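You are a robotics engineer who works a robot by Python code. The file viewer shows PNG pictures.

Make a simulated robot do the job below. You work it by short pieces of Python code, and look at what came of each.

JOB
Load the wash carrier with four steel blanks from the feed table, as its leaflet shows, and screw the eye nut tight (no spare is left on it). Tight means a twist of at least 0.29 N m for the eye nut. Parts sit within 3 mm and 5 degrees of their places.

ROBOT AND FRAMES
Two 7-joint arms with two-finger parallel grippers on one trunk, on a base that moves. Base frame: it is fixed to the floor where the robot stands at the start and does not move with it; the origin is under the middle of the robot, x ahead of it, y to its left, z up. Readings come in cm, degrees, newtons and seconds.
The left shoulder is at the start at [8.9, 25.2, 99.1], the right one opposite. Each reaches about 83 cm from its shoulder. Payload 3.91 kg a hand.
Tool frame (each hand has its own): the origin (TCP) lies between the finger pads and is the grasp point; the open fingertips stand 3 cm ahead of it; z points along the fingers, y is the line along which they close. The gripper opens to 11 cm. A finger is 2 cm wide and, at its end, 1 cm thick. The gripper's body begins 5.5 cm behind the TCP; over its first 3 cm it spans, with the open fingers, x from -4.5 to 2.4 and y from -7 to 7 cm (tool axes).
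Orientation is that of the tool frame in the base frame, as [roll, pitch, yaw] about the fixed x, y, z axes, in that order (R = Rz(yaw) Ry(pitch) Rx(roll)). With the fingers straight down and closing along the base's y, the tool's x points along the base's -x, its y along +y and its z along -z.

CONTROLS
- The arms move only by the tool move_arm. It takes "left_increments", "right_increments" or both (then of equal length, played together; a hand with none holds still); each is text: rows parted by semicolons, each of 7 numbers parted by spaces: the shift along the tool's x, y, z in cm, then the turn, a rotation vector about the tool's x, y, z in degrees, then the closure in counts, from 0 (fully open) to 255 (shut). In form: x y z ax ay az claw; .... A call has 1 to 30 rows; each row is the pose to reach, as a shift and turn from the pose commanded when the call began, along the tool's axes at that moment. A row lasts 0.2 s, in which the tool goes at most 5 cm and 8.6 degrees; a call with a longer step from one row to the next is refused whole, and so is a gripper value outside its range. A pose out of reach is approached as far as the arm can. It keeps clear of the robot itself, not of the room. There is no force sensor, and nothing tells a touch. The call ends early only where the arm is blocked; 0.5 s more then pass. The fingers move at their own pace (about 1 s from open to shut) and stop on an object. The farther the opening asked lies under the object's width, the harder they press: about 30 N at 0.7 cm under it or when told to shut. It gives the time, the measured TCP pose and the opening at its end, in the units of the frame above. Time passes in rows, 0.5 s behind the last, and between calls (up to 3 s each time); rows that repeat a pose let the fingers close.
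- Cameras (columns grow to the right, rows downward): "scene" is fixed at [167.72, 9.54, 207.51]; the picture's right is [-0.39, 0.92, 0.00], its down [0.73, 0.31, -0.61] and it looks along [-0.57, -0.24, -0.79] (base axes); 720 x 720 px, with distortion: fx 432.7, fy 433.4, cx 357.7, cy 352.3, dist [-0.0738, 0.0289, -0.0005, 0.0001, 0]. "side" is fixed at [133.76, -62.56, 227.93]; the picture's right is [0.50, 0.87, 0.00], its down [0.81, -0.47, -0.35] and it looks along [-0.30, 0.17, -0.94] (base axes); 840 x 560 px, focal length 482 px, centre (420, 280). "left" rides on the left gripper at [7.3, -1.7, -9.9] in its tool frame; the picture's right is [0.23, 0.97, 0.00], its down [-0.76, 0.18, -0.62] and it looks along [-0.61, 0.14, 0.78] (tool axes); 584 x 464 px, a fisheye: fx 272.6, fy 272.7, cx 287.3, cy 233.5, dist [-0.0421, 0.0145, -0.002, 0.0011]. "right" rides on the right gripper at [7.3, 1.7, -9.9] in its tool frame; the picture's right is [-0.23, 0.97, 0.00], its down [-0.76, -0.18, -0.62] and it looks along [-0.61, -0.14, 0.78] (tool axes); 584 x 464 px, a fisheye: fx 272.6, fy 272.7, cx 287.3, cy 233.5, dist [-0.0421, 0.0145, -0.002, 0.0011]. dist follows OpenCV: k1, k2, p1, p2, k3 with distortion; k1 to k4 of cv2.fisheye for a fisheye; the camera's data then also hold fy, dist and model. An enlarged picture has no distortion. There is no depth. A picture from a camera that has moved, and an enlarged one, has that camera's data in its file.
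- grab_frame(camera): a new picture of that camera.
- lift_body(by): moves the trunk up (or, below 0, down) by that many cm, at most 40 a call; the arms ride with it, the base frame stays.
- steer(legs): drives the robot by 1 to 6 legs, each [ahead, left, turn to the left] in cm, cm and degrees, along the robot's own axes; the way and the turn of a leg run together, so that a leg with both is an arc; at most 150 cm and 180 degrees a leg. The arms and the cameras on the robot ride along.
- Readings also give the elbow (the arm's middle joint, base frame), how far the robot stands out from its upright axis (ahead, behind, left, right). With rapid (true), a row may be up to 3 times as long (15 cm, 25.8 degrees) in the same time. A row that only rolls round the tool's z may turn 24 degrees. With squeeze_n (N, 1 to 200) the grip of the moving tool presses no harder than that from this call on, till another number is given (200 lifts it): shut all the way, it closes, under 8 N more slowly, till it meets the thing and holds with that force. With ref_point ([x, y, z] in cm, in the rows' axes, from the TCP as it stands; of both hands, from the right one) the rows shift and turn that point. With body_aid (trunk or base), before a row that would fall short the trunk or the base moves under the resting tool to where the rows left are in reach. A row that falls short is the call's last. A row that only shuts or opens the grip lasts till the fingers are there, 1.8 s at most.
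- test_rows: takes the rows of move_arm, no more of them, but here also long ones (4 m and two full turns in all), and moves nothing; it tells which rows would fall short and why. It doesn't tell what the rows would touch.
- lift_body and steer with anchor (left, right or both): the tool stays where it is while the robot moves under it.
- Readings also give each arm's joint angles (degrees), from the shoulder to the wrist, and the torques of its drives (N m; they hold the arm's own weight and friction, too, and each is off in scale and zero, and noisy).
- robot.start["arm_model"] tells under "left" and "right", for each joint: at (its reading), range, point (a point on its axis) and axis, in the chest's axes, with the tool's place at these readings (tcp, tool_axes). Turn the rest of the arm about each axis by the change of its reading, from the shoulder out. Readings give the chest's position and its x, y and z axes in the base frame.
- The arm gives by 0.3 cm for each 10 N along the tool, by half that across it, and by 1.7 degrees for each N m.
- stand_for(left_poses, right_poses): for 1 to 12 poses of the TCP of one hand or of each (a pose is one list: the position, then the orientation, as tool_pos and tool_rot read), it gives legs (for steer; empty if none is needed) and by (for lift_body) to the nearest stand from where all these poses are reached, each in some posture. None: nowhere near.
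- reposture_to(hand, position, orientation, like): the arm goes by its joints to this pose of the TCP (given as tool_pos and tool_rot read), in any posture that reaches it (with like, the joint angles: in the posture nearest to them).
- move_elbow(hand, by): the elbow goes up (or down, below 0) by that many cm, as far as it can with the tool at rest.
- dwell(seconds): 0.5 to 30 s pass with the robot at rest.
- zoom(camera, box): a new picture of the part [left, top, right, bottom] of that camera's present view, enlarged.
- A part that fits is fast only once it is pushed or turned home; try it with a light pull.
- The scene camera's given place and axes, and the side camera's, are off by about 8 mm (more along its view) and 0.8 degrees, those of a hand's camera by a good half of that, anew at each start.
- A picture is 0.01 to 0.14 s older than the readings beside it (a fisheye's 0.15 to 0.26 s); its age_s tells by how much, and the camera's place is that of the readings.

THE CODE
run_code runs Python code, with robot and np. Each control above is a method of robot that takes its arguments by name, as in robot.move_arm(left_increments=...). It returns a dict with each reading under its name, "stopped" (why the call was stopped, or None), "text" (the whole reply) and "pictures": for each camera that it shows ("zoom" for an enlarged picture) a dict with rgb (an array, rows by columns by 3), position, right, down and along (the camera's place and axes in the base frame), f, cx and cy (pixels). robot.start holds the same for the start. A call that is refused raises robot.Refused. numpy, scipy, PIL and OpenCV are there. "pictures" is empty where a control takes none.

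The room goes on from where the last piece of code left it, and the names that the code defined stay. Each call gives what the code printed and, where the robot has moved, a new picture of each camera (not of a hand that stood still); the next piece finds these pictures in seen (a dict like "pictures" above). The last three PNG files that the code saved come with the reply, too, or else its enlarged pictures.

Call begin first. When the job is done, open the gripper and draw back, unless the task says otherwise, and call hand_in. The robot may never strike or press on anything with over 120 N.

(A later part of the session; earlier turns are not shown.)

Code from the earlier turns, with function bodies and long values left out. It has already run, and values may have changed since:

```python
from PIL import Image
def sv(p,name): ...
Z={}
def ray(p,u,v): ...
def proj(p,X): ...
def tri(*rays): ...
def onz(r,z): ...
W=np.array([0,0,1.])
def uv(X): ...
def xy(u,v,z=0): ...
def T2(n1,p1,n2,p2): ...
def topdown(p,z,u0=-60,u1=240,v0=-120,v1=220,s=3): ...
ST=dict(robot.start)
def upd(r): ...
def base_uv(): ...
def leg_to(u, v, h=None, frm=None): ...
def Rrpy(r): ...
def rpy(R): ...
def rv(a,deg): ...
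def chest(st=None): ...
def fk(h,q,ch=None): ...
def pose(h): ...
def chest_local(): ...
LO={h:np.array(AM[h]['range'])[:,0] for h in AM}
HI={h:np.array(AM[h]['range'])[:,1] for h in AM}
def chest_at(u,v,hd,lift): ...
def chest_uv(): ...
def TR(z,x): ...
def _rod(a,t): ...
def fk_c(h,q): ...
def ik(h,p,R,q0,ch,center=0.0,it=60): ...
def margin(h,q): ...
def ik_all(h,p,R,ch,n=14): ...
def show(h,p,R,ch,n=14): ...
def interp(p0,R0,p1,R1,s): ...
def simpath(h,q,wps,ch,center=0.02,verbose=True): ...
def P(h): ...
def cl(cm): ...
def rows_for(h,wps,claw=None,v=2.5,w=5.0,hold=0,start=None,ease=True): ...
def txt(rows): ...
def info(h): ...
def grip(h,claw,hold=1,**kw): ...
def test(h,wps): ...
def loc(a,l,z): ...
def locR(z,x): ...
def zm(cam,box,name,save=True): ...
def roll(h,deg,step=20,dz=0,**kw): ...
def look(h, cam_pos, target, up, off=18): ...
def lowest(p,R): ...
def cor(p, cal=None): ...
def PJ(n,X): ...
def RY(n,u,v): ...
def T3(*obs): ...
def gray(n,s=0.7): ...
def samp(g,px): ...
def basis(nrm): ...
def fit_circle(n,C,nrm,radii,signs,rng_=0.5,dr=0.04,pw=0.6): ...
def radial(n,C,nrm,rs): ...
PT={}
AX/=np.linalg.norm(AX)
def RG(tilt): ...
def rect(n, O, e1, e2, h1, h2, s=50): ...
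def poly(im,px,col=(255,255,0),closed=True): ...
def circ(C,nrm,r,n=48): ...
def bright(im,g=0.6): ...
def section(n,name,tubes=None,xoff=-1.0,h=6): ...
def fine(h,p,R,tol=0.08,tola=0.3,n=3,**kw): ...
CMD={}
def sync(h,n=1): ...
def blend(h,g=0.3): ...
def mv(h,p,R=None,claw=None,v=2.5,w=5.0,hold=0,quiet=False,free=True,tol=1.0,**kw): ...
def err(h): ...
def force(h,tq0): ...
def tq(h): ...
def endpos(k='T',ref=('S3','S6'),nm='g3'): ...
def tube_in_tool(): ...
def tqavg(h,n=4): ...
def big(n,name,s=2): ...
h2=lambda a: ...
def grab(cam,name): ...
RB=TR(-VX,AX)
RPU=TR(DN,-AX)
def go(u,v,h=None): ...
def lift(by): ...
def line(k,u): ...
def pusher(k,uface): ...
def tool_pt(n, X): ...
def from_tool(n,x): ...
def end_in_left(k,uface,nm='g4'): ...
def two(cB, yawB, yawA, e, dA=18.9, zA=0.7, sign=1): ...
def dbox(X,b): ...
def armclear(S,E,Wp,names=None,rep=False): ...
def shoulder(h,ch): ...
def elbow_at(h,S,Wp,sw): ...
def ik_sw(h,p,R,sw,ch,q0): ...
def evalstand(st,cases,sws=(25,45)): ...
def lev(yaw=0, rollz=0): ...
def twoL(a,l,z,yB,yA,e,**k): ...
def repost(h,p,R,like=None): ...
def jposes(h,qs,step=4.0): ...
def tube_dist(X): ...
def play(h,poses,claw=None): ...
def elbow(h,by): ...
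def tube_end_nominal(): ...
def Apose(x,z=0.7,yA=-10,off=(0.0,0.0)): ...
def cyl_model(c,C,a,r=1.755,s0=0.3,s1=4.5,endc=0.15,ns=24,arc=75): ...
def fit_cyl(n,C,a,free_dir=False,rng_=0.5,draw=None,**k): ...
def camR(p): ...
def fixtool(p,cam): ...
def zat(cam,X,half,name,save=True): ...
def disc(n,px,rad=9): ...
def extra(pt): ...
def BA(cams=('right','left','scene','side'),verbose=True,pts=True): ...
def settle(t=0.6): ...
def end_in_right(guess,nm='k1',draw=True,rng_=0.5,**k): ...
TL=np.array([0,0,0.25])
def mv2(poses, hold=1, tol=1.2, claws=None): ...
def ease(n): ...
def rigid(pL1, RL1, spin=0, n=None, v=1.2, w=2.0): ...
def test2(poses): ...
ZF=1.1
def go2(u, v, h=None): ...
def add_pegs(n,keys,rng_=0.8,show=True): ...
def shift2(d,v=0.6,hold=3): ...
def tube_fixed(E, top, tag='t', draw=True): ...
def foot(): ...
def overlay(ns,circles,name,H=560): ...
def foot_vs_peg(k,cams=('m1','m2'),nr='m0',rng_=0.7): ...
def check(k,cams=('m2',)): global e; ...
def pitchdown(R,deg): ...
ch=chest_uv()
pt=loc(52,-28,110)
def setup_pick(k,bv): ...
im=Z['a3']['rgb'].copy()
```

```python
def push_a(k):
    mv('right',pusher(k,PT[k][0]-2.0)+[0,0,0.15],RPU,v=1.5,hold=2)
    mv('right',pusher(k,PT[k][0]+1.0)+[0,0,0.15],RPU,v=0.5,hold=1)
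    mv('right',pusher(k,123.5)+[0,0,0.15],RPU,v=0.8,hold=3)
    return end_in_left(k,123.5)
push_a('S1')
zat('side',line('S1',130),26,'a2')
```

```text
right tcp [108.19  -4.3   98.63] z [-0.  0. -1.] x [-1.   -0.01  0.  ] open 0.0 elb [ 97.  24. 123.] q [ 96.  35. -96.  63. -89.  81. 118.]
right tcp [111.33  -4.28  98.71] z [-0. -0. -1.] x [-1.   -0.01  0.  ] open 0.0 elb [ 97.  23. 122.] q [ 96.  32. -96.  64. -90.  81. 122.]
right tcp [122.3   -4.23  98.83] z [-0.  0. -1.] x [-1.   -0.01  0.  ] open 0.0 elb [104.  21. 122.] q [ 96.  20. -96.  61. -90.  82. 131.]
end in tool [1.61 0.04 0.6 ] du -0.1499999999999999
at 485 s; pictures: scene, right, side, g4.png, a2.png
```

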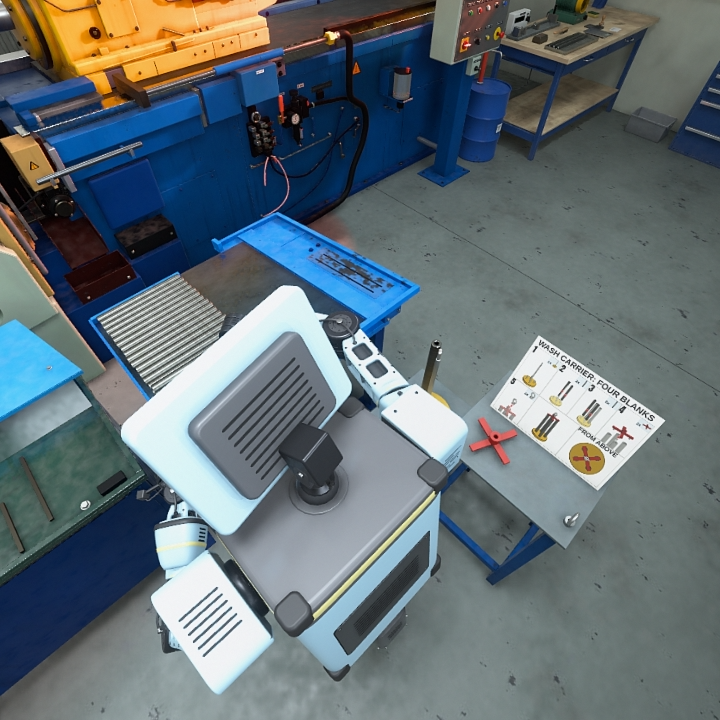

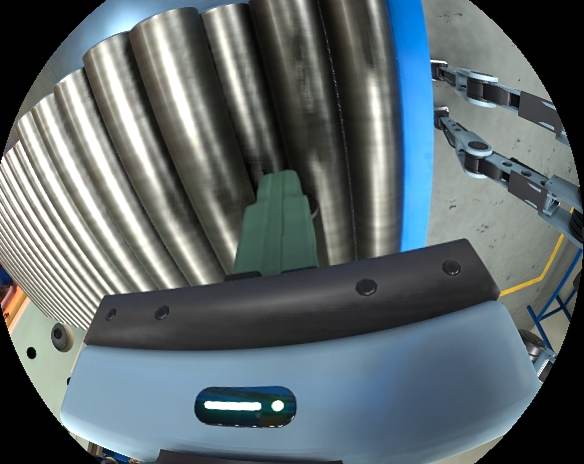

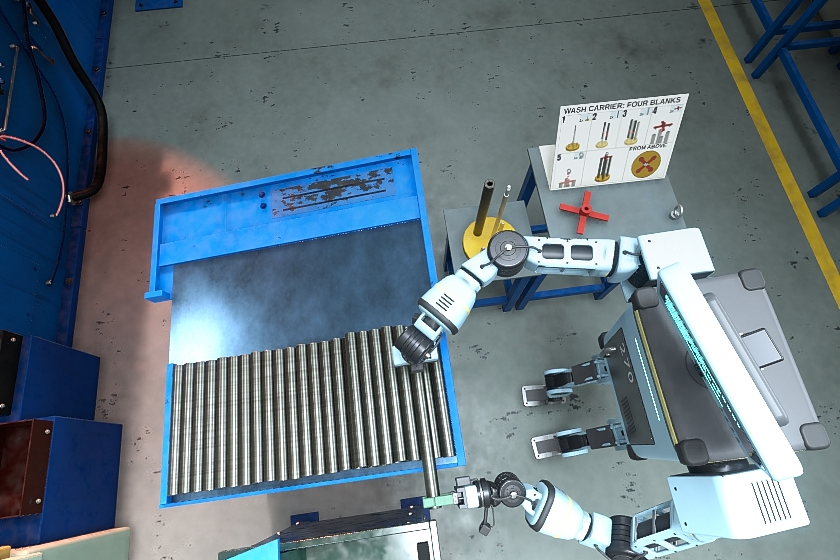

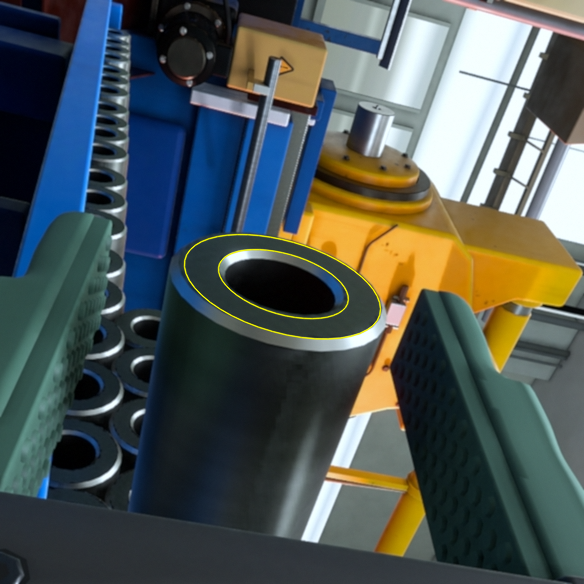

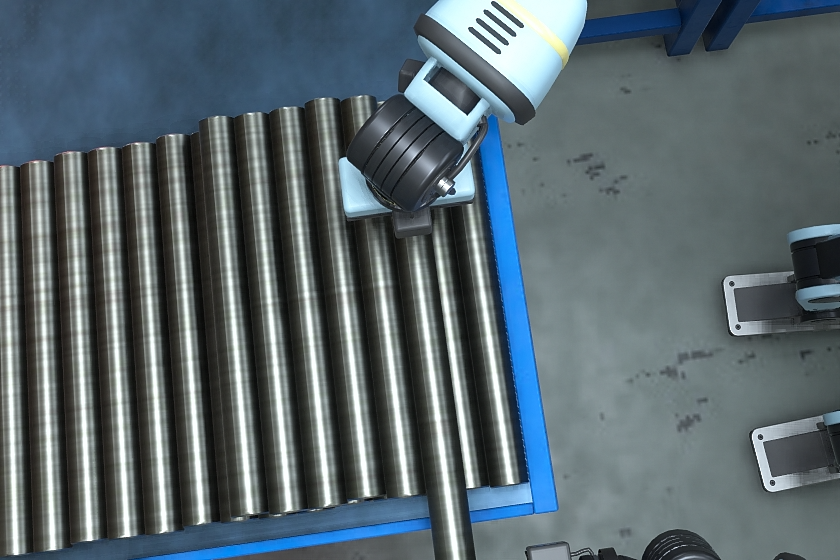

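```python
print(TL,ZF)
def push_b(k,ex,ez):
    pL,RL=CMD['left']
    dz=np.clip(ez-0.3,-0.5,0.5)
    mv('left',pL+RL[:,2]*dz,RL,v=0.4,hold=1,free=False)
    grip('left',cl(3.7),hold=2)
    mv('right',pusher(k,137)+[0,0,0.15],RPU,v=0.8,hold=1)
    pL,RL=CMD['left']
    mv('left',pL+[0,0,0.4],RL,claw=cl(3.35),v=0.2,hold=3,free=False)
    uf=139.4+(1.9-ex)
    mv('right',pusher(k,uf)+[0,0,0.15],RPU,v=0.4,hold=3)
    grip('left',255,hold=3)
    pR,_=P('right'); pL,RL=P('left'); print('near end in left tool x',(pR+AX*1.0-pL)@RL[:,0])
    mv('right',pusher(k,uf-3)+[0,0,0.15],RPU,v=1,hold=1)
    mv('right',pusher(k,uf-8)+[0,0,9],RPU,v=2,hold=1)
push_b('S1',1.61,0.6)
zat('side',line('S1',150),26,'a2')
```

```text
[0.   0.   0.25] 1.1
left tcp [157.57  -3.96  96.37] z [ 0.01 -1.   -0.  ] x [ 1.    0.01 -0.  ] open 5.96 elb [173.  42.  95.] q [ 26.  20. -32.  95. -53. -34. -14.]
left opening 3.7
right tcp [136.07  -3.99  98.83] z [-0.  0. -1.] x [-1.   -0.01  0.  ] open 0.0 elb [117.  20. 122.] q [ 95.  -1. -95.  43. -90.  83. 134.]
left tcp [157.57  -4.1   96.48] z [ 0.01 -1.    0.  ] x [1.   0.01 0.  ] open 3.67 elb [173.  42.  95.] q [ 26.  20. -32.  95. -53. -34. -14.]
right tcp [138.7   -4.04  98.65] z [-0. -0. -1.] x [-1.   -0.01  0.  ] open 0.0 elb [120.  21. 121.] q [ 95.  -8. -95.  35. -90.  83. 132.]
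left opening 3.48
near end in left tool x -17.8708166839614
right tcp [135.7   -3.96  98.72] z [-0. -0. -1.] x [-1. -0.  0.] open 0.0 elb [116.  19. 122.] q [ 95.  -0. -95.  45. -90.  83. 135.]
right tcp [130.76  -4.11 107.69] z [-0. -0. -1.] x [-1. -0.  0.] open 0.0 elb [110.  19. 127.] q [104.   9. -94.  56. -85.  89. 136.]
at 498 s; pictures: scene, right, left, side, a2.png
```

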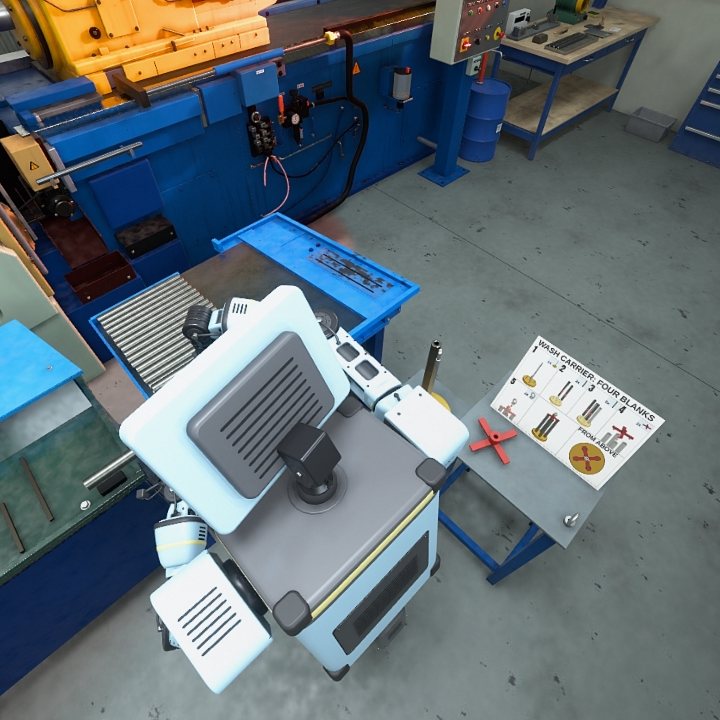

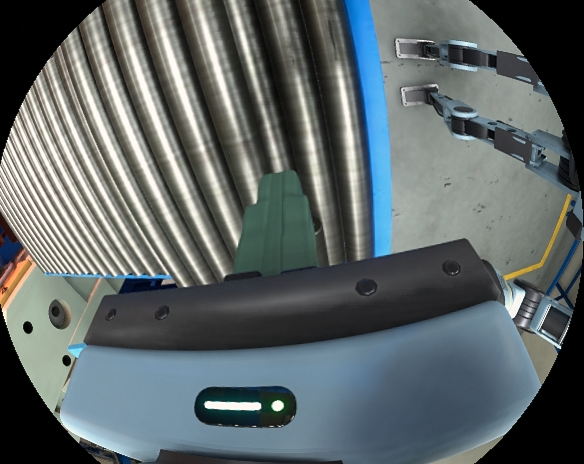

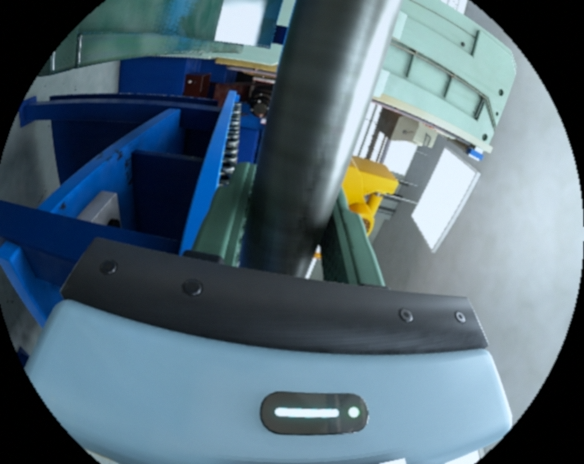

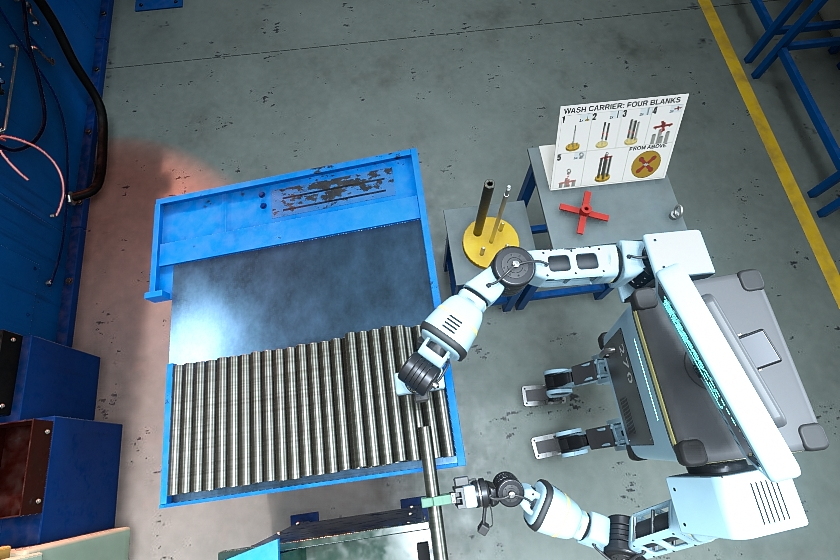

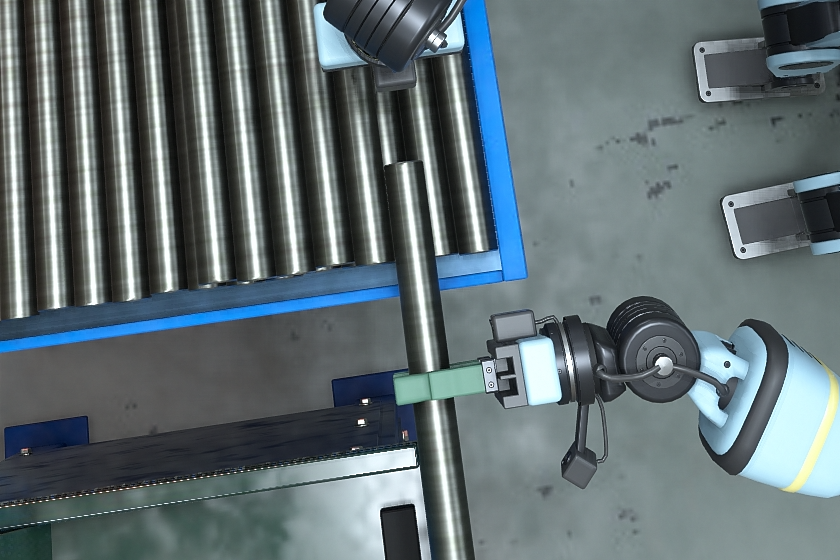

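```python
def lift_off():
    pL,RL=CMD['left']
    mv('left',pL+[0,0,2],RL,v=0.4,hold=3,free=False)
    assert abs(ST['left_opening']-3.5)<0.12
    mv('left',pL+[0,0,14],RL,v=1.0,hold=2,free=False)
    assert abs(ST['left_opening']-3.5)<0.12
    u,v_,hd=base_uv()
    mv('right',[110,v_-52,112],RPU,v=3,hold=1)
lift_off()
zat('side',P('left')[0],26,'a2')
```

```text
left tcp [157.58  -4.07  98.82] z [ 0.01 -1.    0.  ] x [1.   0.01 0.  ] open 3.48 elb [174.  41.  96.] q [ 28.  21. -33.  99. -47. -37. -19.]
left tcp [157.63  -4.1  110.96] z [ 0.01 -1.   -0.  ] x [1.   0.01 0.  ] open 3.48 elb [177.  36.  99.] q [ 38.  26. -35. 113. -25. -52. -35.]
right tcp [109.99   2.56 112.02] z [-0.  0. -1.] x [-1. -0.  0.] open 0.0 elb [ 92.  27. 129.] q [109.  45. -92.  87. -84.  94. 132.]
at 506 s; pictures: scene, right, left, side, a2.png
```

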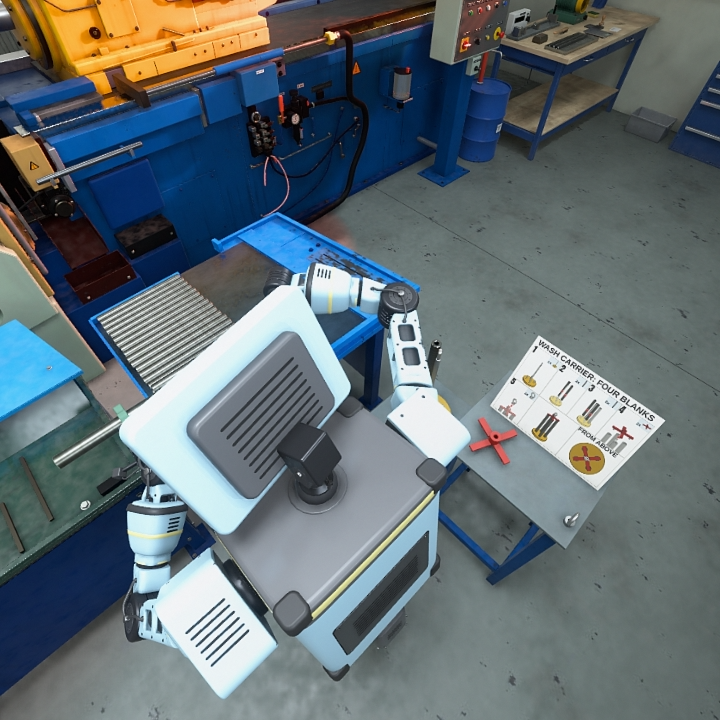

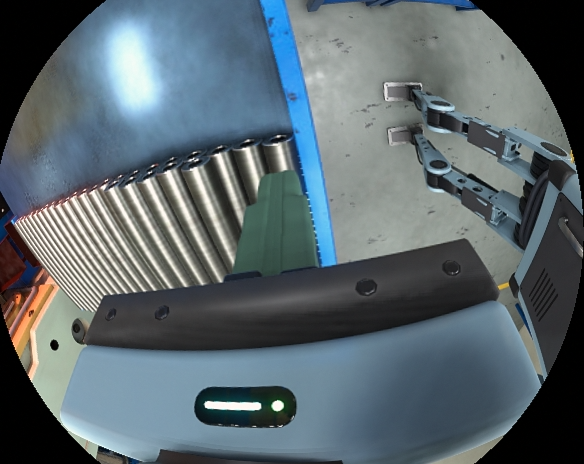

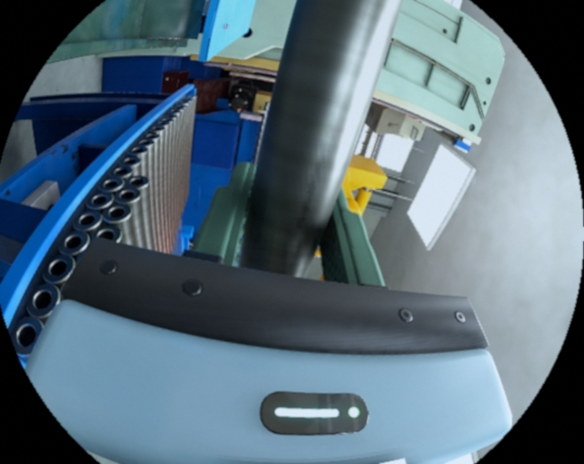

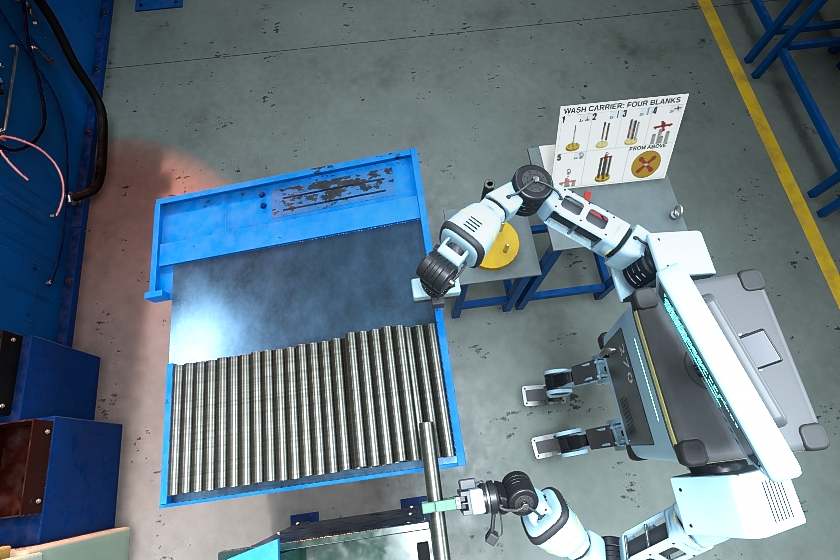

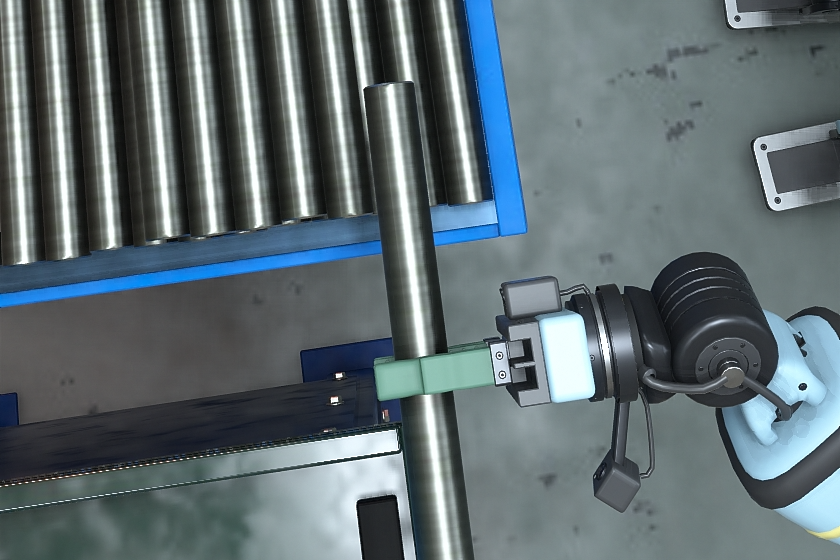

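```python
def back_out():
    go(140,80,-90); go(165,100,-90); settle()
    mv('left',loc(60,24,110),lev(),v=1.5,w=3,hold=2,free=False)
    try: repost('right',loc(55,-26,102),lev(5,90),like=[21,30,-25,111,150,31,59])
    except Exception as ex: print('refused',ex)
back_out()
```

```text
base uv [140.4  79.7 -89.9] [61.3, 28.0, 46.1, 53.4]
base uv [164.4 100.6 -90. ] [61.2, 28.0, 46.1, 53.3]
left tcp [188.48  40.56 109.96] z [-0.   -1.   -0.01] x [ 1. -0.  0.] open 3.48 elb [206.  83. 100.] q [ 38.  32. -32. 110. -22. -46. -33.]
code102:4: UserWarning: Gimbal lock detected. Setting third angle to zero since it is not possible to uniquely determine all angles.
  try: repost('right',loc(55,-26,102),lev(5,90),like=[21,30,-25,111,150,31,59])
(array([ 0.13, -0.02, -0.11]), array([0.1 , 0.02, 0.2 ]))
right tcp [138.52  45.62 101.89] z [ 0.09 -1.   -0.  ] x [ 0. -0.  1.] open 0.0 elb [117.  89. 102.] q [ 28.  44. -38. 112. 142.  38.  82.]
at 520 s; pictures: scene, right, left, side
```

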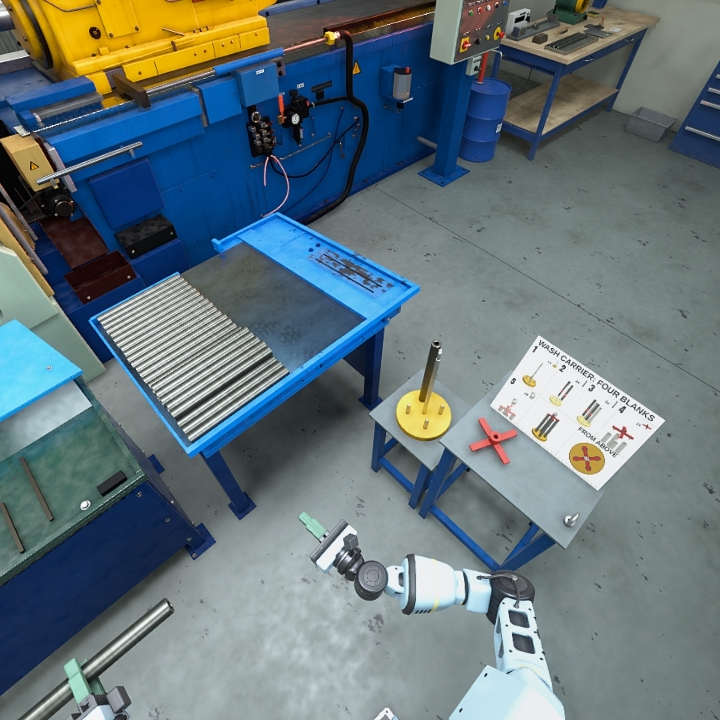

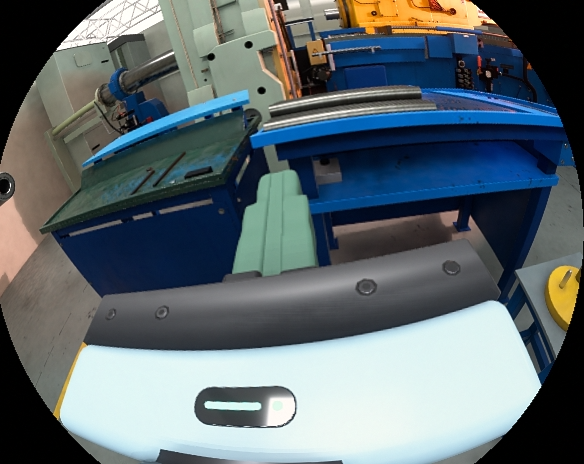

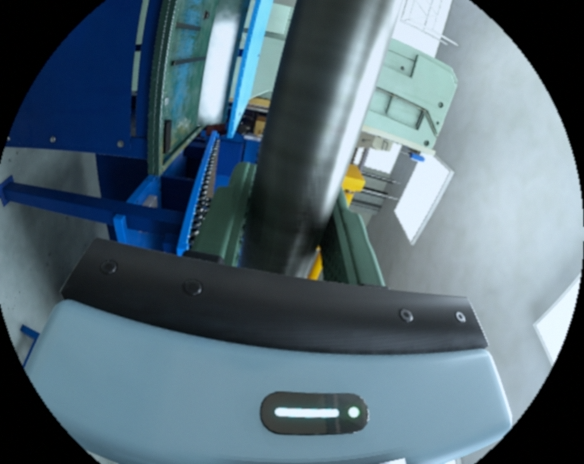

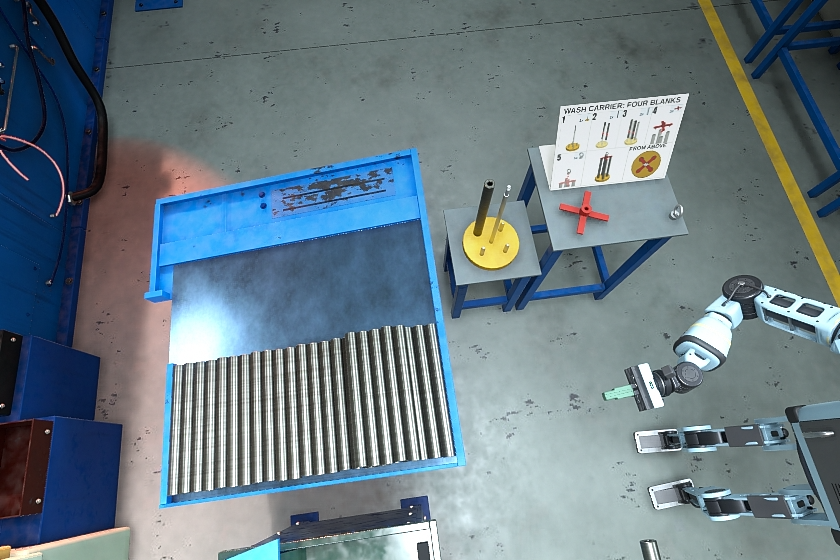

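```python
def to_carry():
    mv('right',loc(57,-32,108),lev(6,0),claw=cl(5.5),v=3,w=6,hold=1)
    lift(-24); settle()
    mv('left',loc(59,5,87),lev(6),v=1.2,w=2,hold=3,free=False)
    mv('right',*Apose(-26),claw=cl(5.5),v=2,w=4,hold=2)
    mv('right',*Apose(-21),v=1,hold=3)
    return end_in_right([3.1,0,0.9],rng_=0.7)
to_carry()
```

```text
right tcp [132.2   43.82 108.15] z [ 0.1  -0.99  0.01] x [0.99 0.1  0.  ] open 5.56 elb [111.  86. 113.] q [ 52.  64. -61. 112. 147.  40.  11.]
chest z 101.43 [-26.1, 25.3]
left tcp [169.52  41.75  87.  ] z [ 0.1  -0.99  0.01] x [0.99 0.1  0.  ] open 3.48 elb [187.  78.  70.] q [ 56.  -2. -42. 113. -52. -63. -44.]
right tcp [143.42  39.53  86.8 ] z [ 0.1  -0.98  0.17] x [0.99 0.1  0.  ] open 5.56 elb [118.  78.  78.] q [ 62.  43. -44. 120. 139.  47. -10.]
right tcp [148.32  40.17  86.8 ] z [ 0.1  -0.98  0.17] x [0.99 0.1  0.  ] open 5.56 elb [122.  76.  76.] q [ 64.  35. -48. 120. 138.  52. -15.]
end in right tool [ 2.76 -0.24  1.11] score 2.22 in left tool [-18.49  -0.23   0.56]
at 535 s; pictures: scene, right, left, side, k1.png
```

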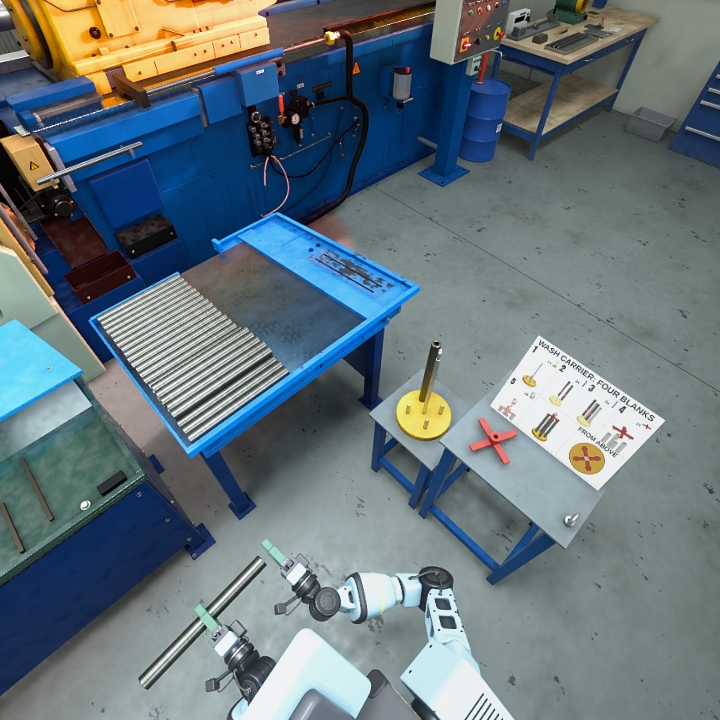

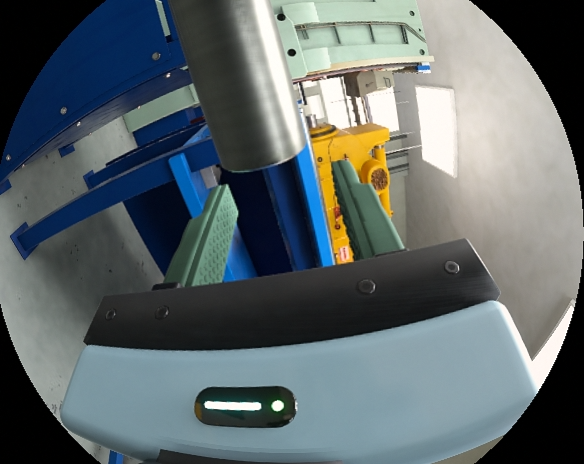

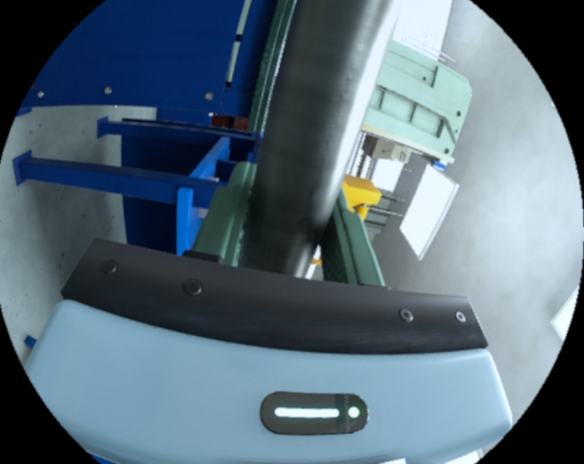

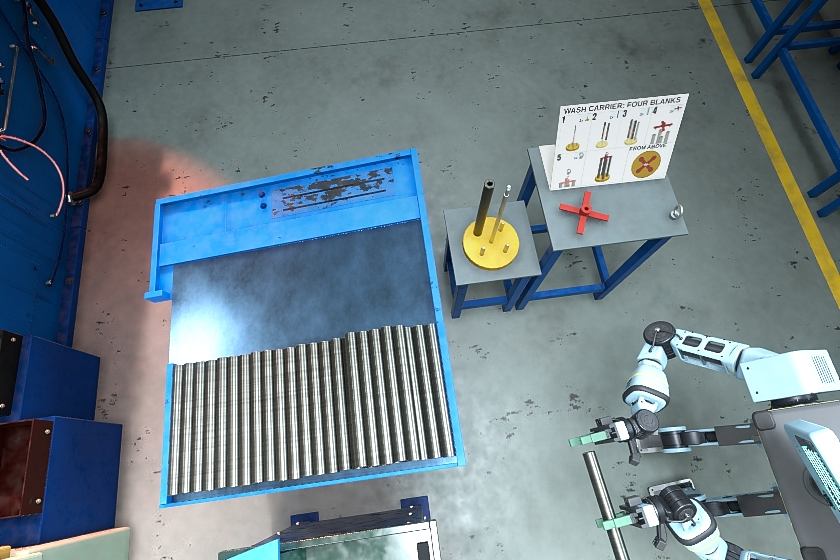

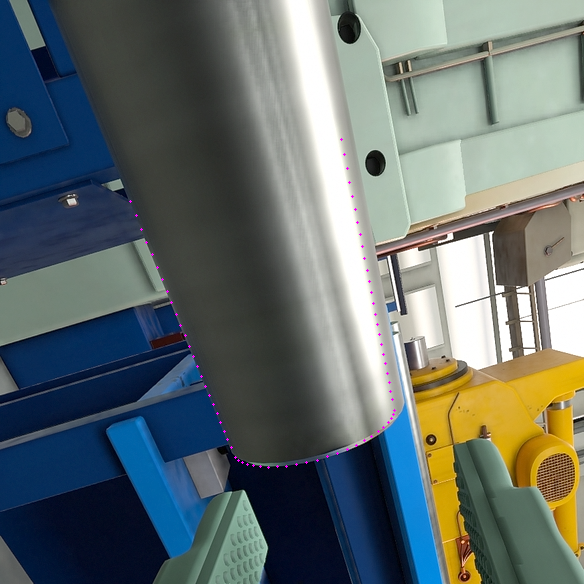

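```python
e=end_in_right([3.0,-0.1,0.5],rng_=0.3)
```

```text
end in right tool [ 2.74 -0.26  1.07] score 2.19 in left tool [-18.51  -0.25   0.52]
at 535 s; pictures: k1.png
```

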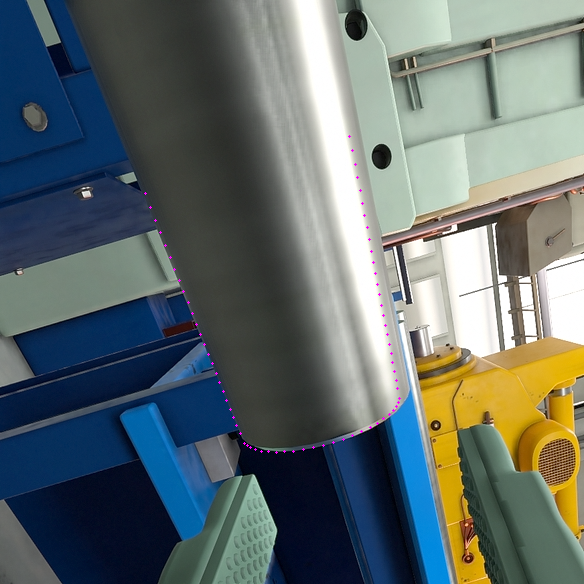

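```python
pR,RR=CMD['right']
mv('right',pR+RR@np.array([4.2,-0.08,0]),RR,v=1,hold=2)
grip('right',255,hold=3)
print(ST['left_opening'],ST['stands out'])
def walk(wps):
    for wp in wps:
        r=go2(*wp)
        print(ST['left_opening'],ST['right_opening'])
        if r.get('stopped'): print(r['text'][:300]); raise RuntimeError('bump')
walk([(160,168,-90),(110,169,-90),(40,169,-90),(-32,169,-90),(-32,90,-90),(-32,18,-90),(-32,18,12),(-18,20,12)])
```

```text
right tcp [152.57  40.56  86.66] z [ 0.1  -0.98  0.17] x [0.99 0.1  0.  ] open 5.56 elb [126.  75.  75.] q [ 65.  28. -51. 118. 136.  55. -18.]
right opening 3.52
3.48 [63.3, 31.9, 31.7, 46.6]
base uv [160.1 167.7 -89.5]
3.48 3.52
base uv [109.9 168.9 -89.8]
3.48 3.52
base uv [ 39.5 168.9 -89.9]
3.48 3.52
base uv [-30.8 168.5 -89.8]
3.48 3.52
base uv [-32.   89.4 -89.6]
3.48 3.52
base uv [-32.3  17.8 -89.9]
3.48 3.52
base uv [-31.6  17.9  10.8]
3.48 3.52
base uv [-17.8  20.2  12. ]
3.48 3.52
at 584 s; pictures: scene, right, left, side
```

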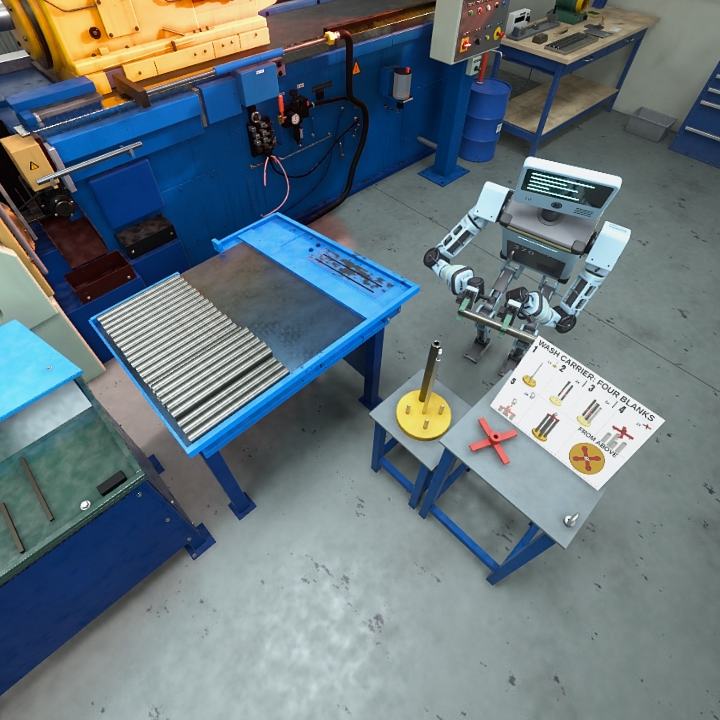

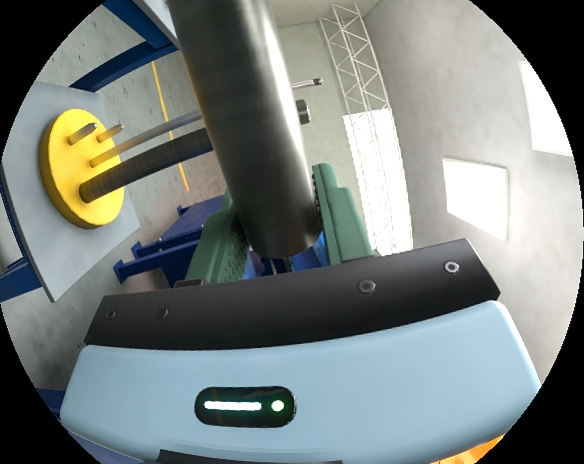

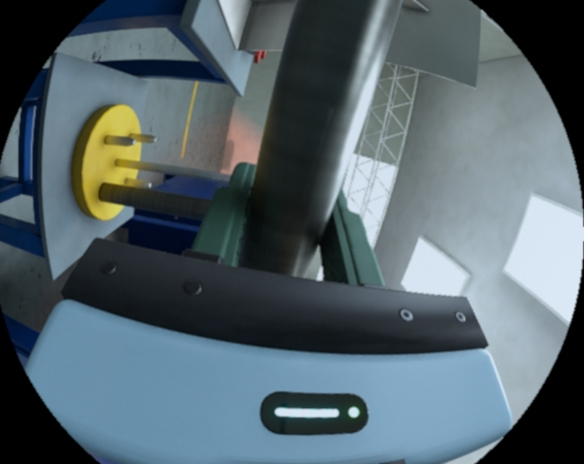

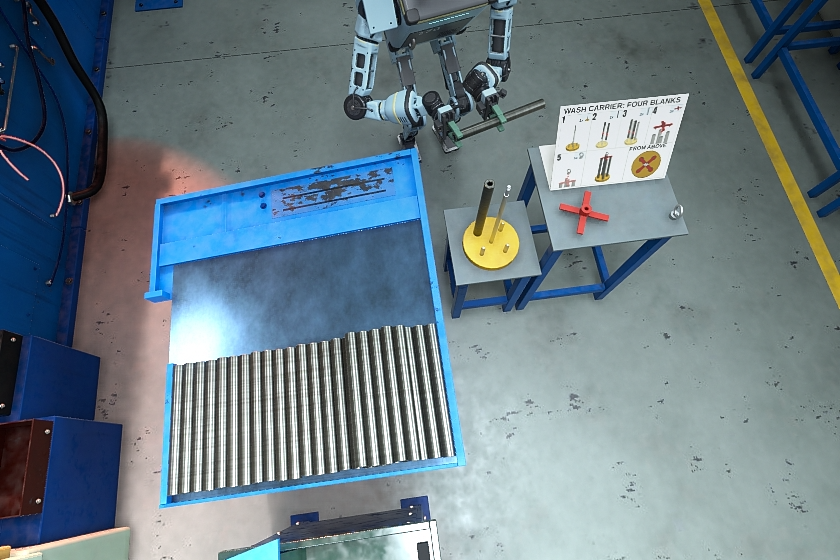

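```python
print(LO,HI)
def to_fork(ez=1.1):
    global e
    grip('right',cl(4.8),hold=2)
    pR,RR=CMD['right']
    mv('right',pR+RR@np.array([-3.8,0,0]),RR,v=1,hold=2)
    grip('right',cl(1.2),hold=3)
    e=end_in_right([2.6,0,0.6],rng_=0.6)
to_fork()
```

```text
{'left': array([ -66.,  -23., -147.,    2., -164., -115., -172.]), 'right': array([ -66.,  -23., -147.,    2., -164., -115., -172.])} {'left': array([170., 147., 147., 144., 164., 115., 172.]), 'right': array([170., 147., 147., 144., 164., 115., 172.])}
right opening 4.8
right tcp [44.04 17.05 86.64] z [0.94 0.3  0.17] x [-0.31  0.95 -0.  ] open 4.8 elb [ 14. -16.  76.] q [ 64.  34. -48. 119. 138.  52. -16.]
right opening 1.22
end in right tool [ 2.55 -0.34  0.65] score 2.08 in left tool [-18.21  -0.07   0.11]
at 587 s; pictures: scene, right, side, k1.png
```

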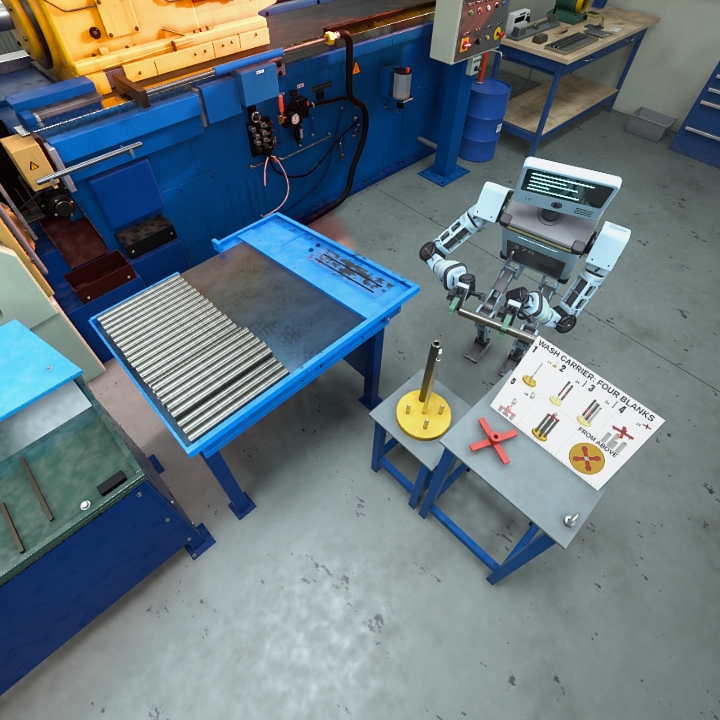

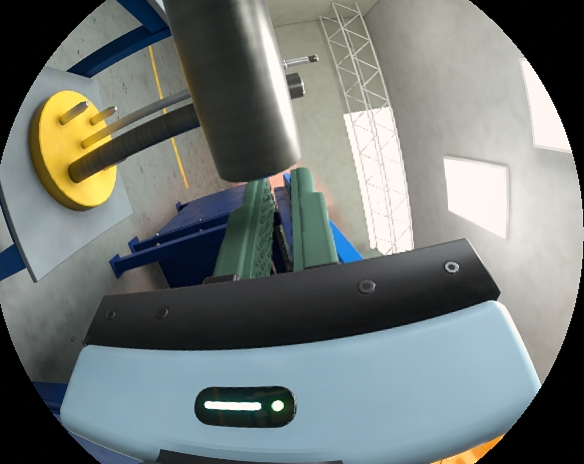

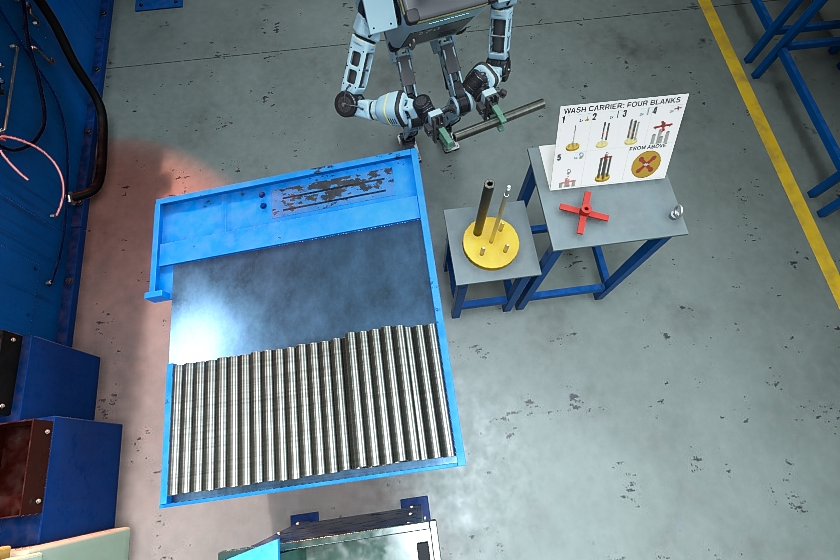

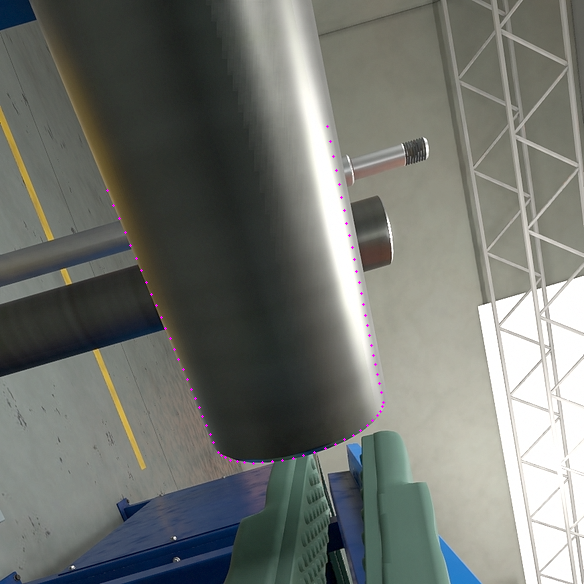

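```python
pR,RR=CMD['right']
mv('right',pR+RR@np.array([1.3,-0.25,-0.7]),RR,v=0.5,hold=3,free=False)
e=end_in_right([1.35,0,1.1],rng_=0.3)
```

```text
right tcp [43.05 18.07 86.21] z [0.94 0.3  0.17] x [-0.31  0.95 -0.  ] open 1.22 elb [ 14. -15.  75.] q [ 63.  33. -49. 120. 136.  53. -17.]
end in right tool [ 1.2  -0.04  1.35] score 1.83 in left tool [-18.31  -0.2    0.17]
at 588 s; pictures: scene, right, side, k1.png
```

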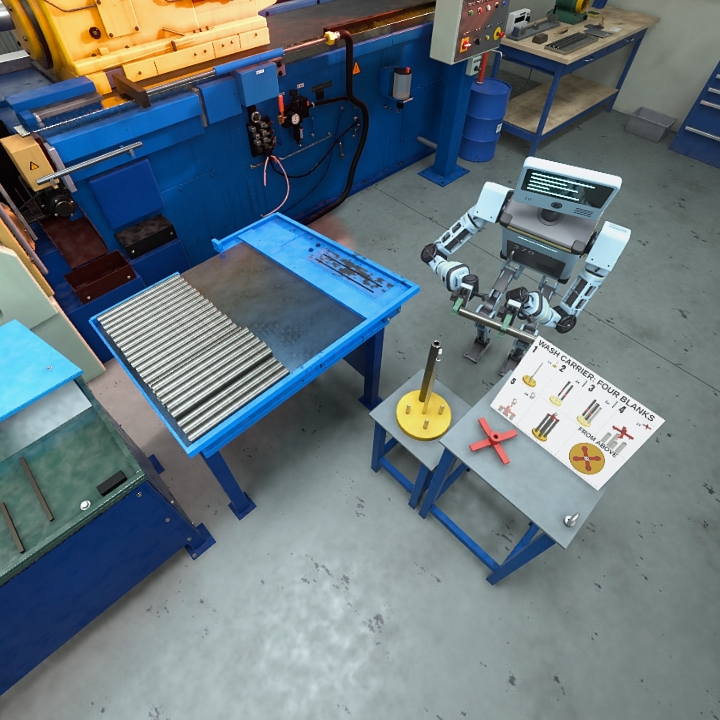

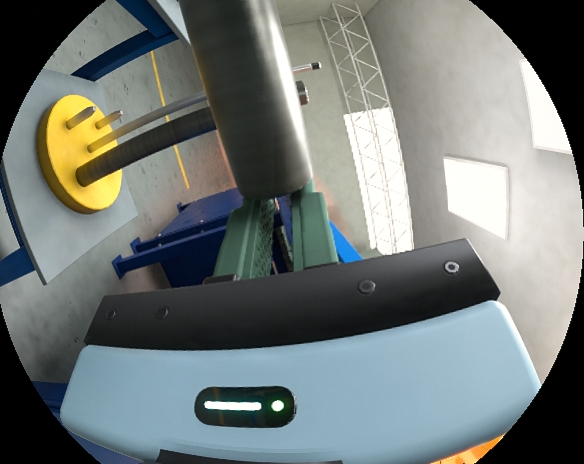

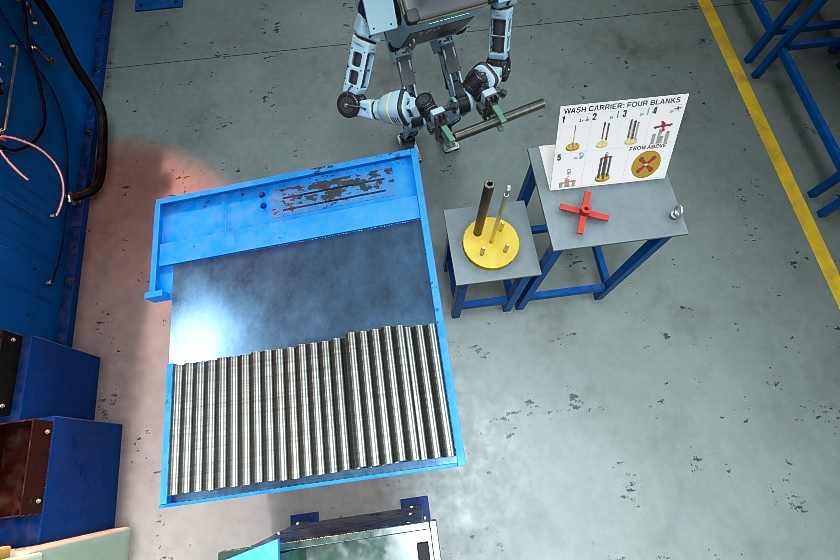

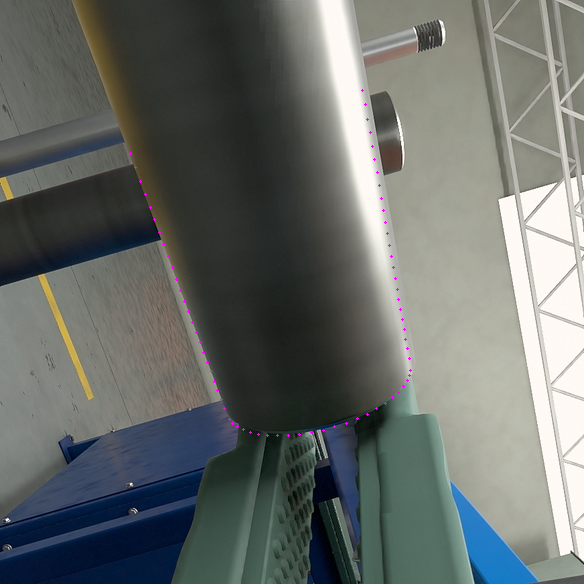

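```python
pR,RR=CMD['right']
mv('right',pR+RR@np.array([0.35,0,0]),RR,v=0.3,hold=2,free=False)
def simtwo(seq):
    keep=dict(CMD); ch=chest_uv(); q={h:np.array(ST[h+'_joint angles']) for h in('left','right')}
    for a in seq:
        ps=rigid(*a); mm={h:999 for h in q}
        for x in ps:
            for j,h in enumerate(('left','right')):
                q[h],er,pts=ik(h,x[j][0],x[j][1],q[h],ch,center=0.02,it=10); mm[h]=min(mm[h],margin(h,q[h]))
        CMD['left'],CMD['right']=ps[-1]
        print([ (h,np.round(q[h]),round(mm[h])) for h in q])
    CMD.update(keep)
seq=[(loc(60,4,87.5),lev(6,25),0),(loc(61,2,88),lev(5,55),0),(loc(62,1,89),lev(3,90),2)]
simtwo(seq)
test2(rigid(*seq[0]))
ps=rigid(*seq[0]); mv2(ps,hold=2); info('left'); info('right')
e=end_in_right([0.95,0,1.1],rng_=0.3)
```

```text
right tcp [43.02 18.32 86.3 ] z [0.94 0.3  0.17] x [-0.31  0.95 -0.  ] open 1.22 elb [ 14. -15.  75.] q [ 63.  32. -49. 120. 136.  54. -17.]
[('left', array([ 64.,   2., -47., 109., -48., -70., -63.]), 21), ('right', array([ 54.,  22., -44., 108., 121.,  46.,  13.]), 24)]
[('left', array([ 73.,   5., -55., 106., -44., -75., -86.]), 25), ('right', array([ 49.,   8., -42.,  94., 106.,  45.,  48.]), 31)]
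[('left', array([  82.,    9.,  -63.,  104.,  -36.,  -80., -114.]), 28), ('right', array([ 52.,  -7., -44.,  80., 101.,  50.,  81.]), 16)]
every row is in reach
errL [-0.27  0.07 -0.03] [-0.31 -0.01 -0.16] errR [ 0.   -0.05  0.1 ] [ 0.1   0.03 -0.2 ] open 3.48 1.23
left tcp [39.76 36.66 87.47] z [ 0.95  0.31 -0.  ] x [-0.28  0.87  0.42] open 3.48 elb [ 2. 48. 71.] q [ 62.   1. -45. 110. -48. -68. -64.]
right tcp [44.02 19.94 79.34] z [0.96 0.24 0.15] x [-0.28  0.86  0.42] open 1.23 elb [ 10. -11.  71.] q [ 54.  22. -44. 108. 121.  47.  13.]
end in right tool [0.88 0.05 0.98] score 2.11 in left tool [-18.16   0.03  -0.09]
at 593 s; pictures: scene, right, left, side, k1.png
```

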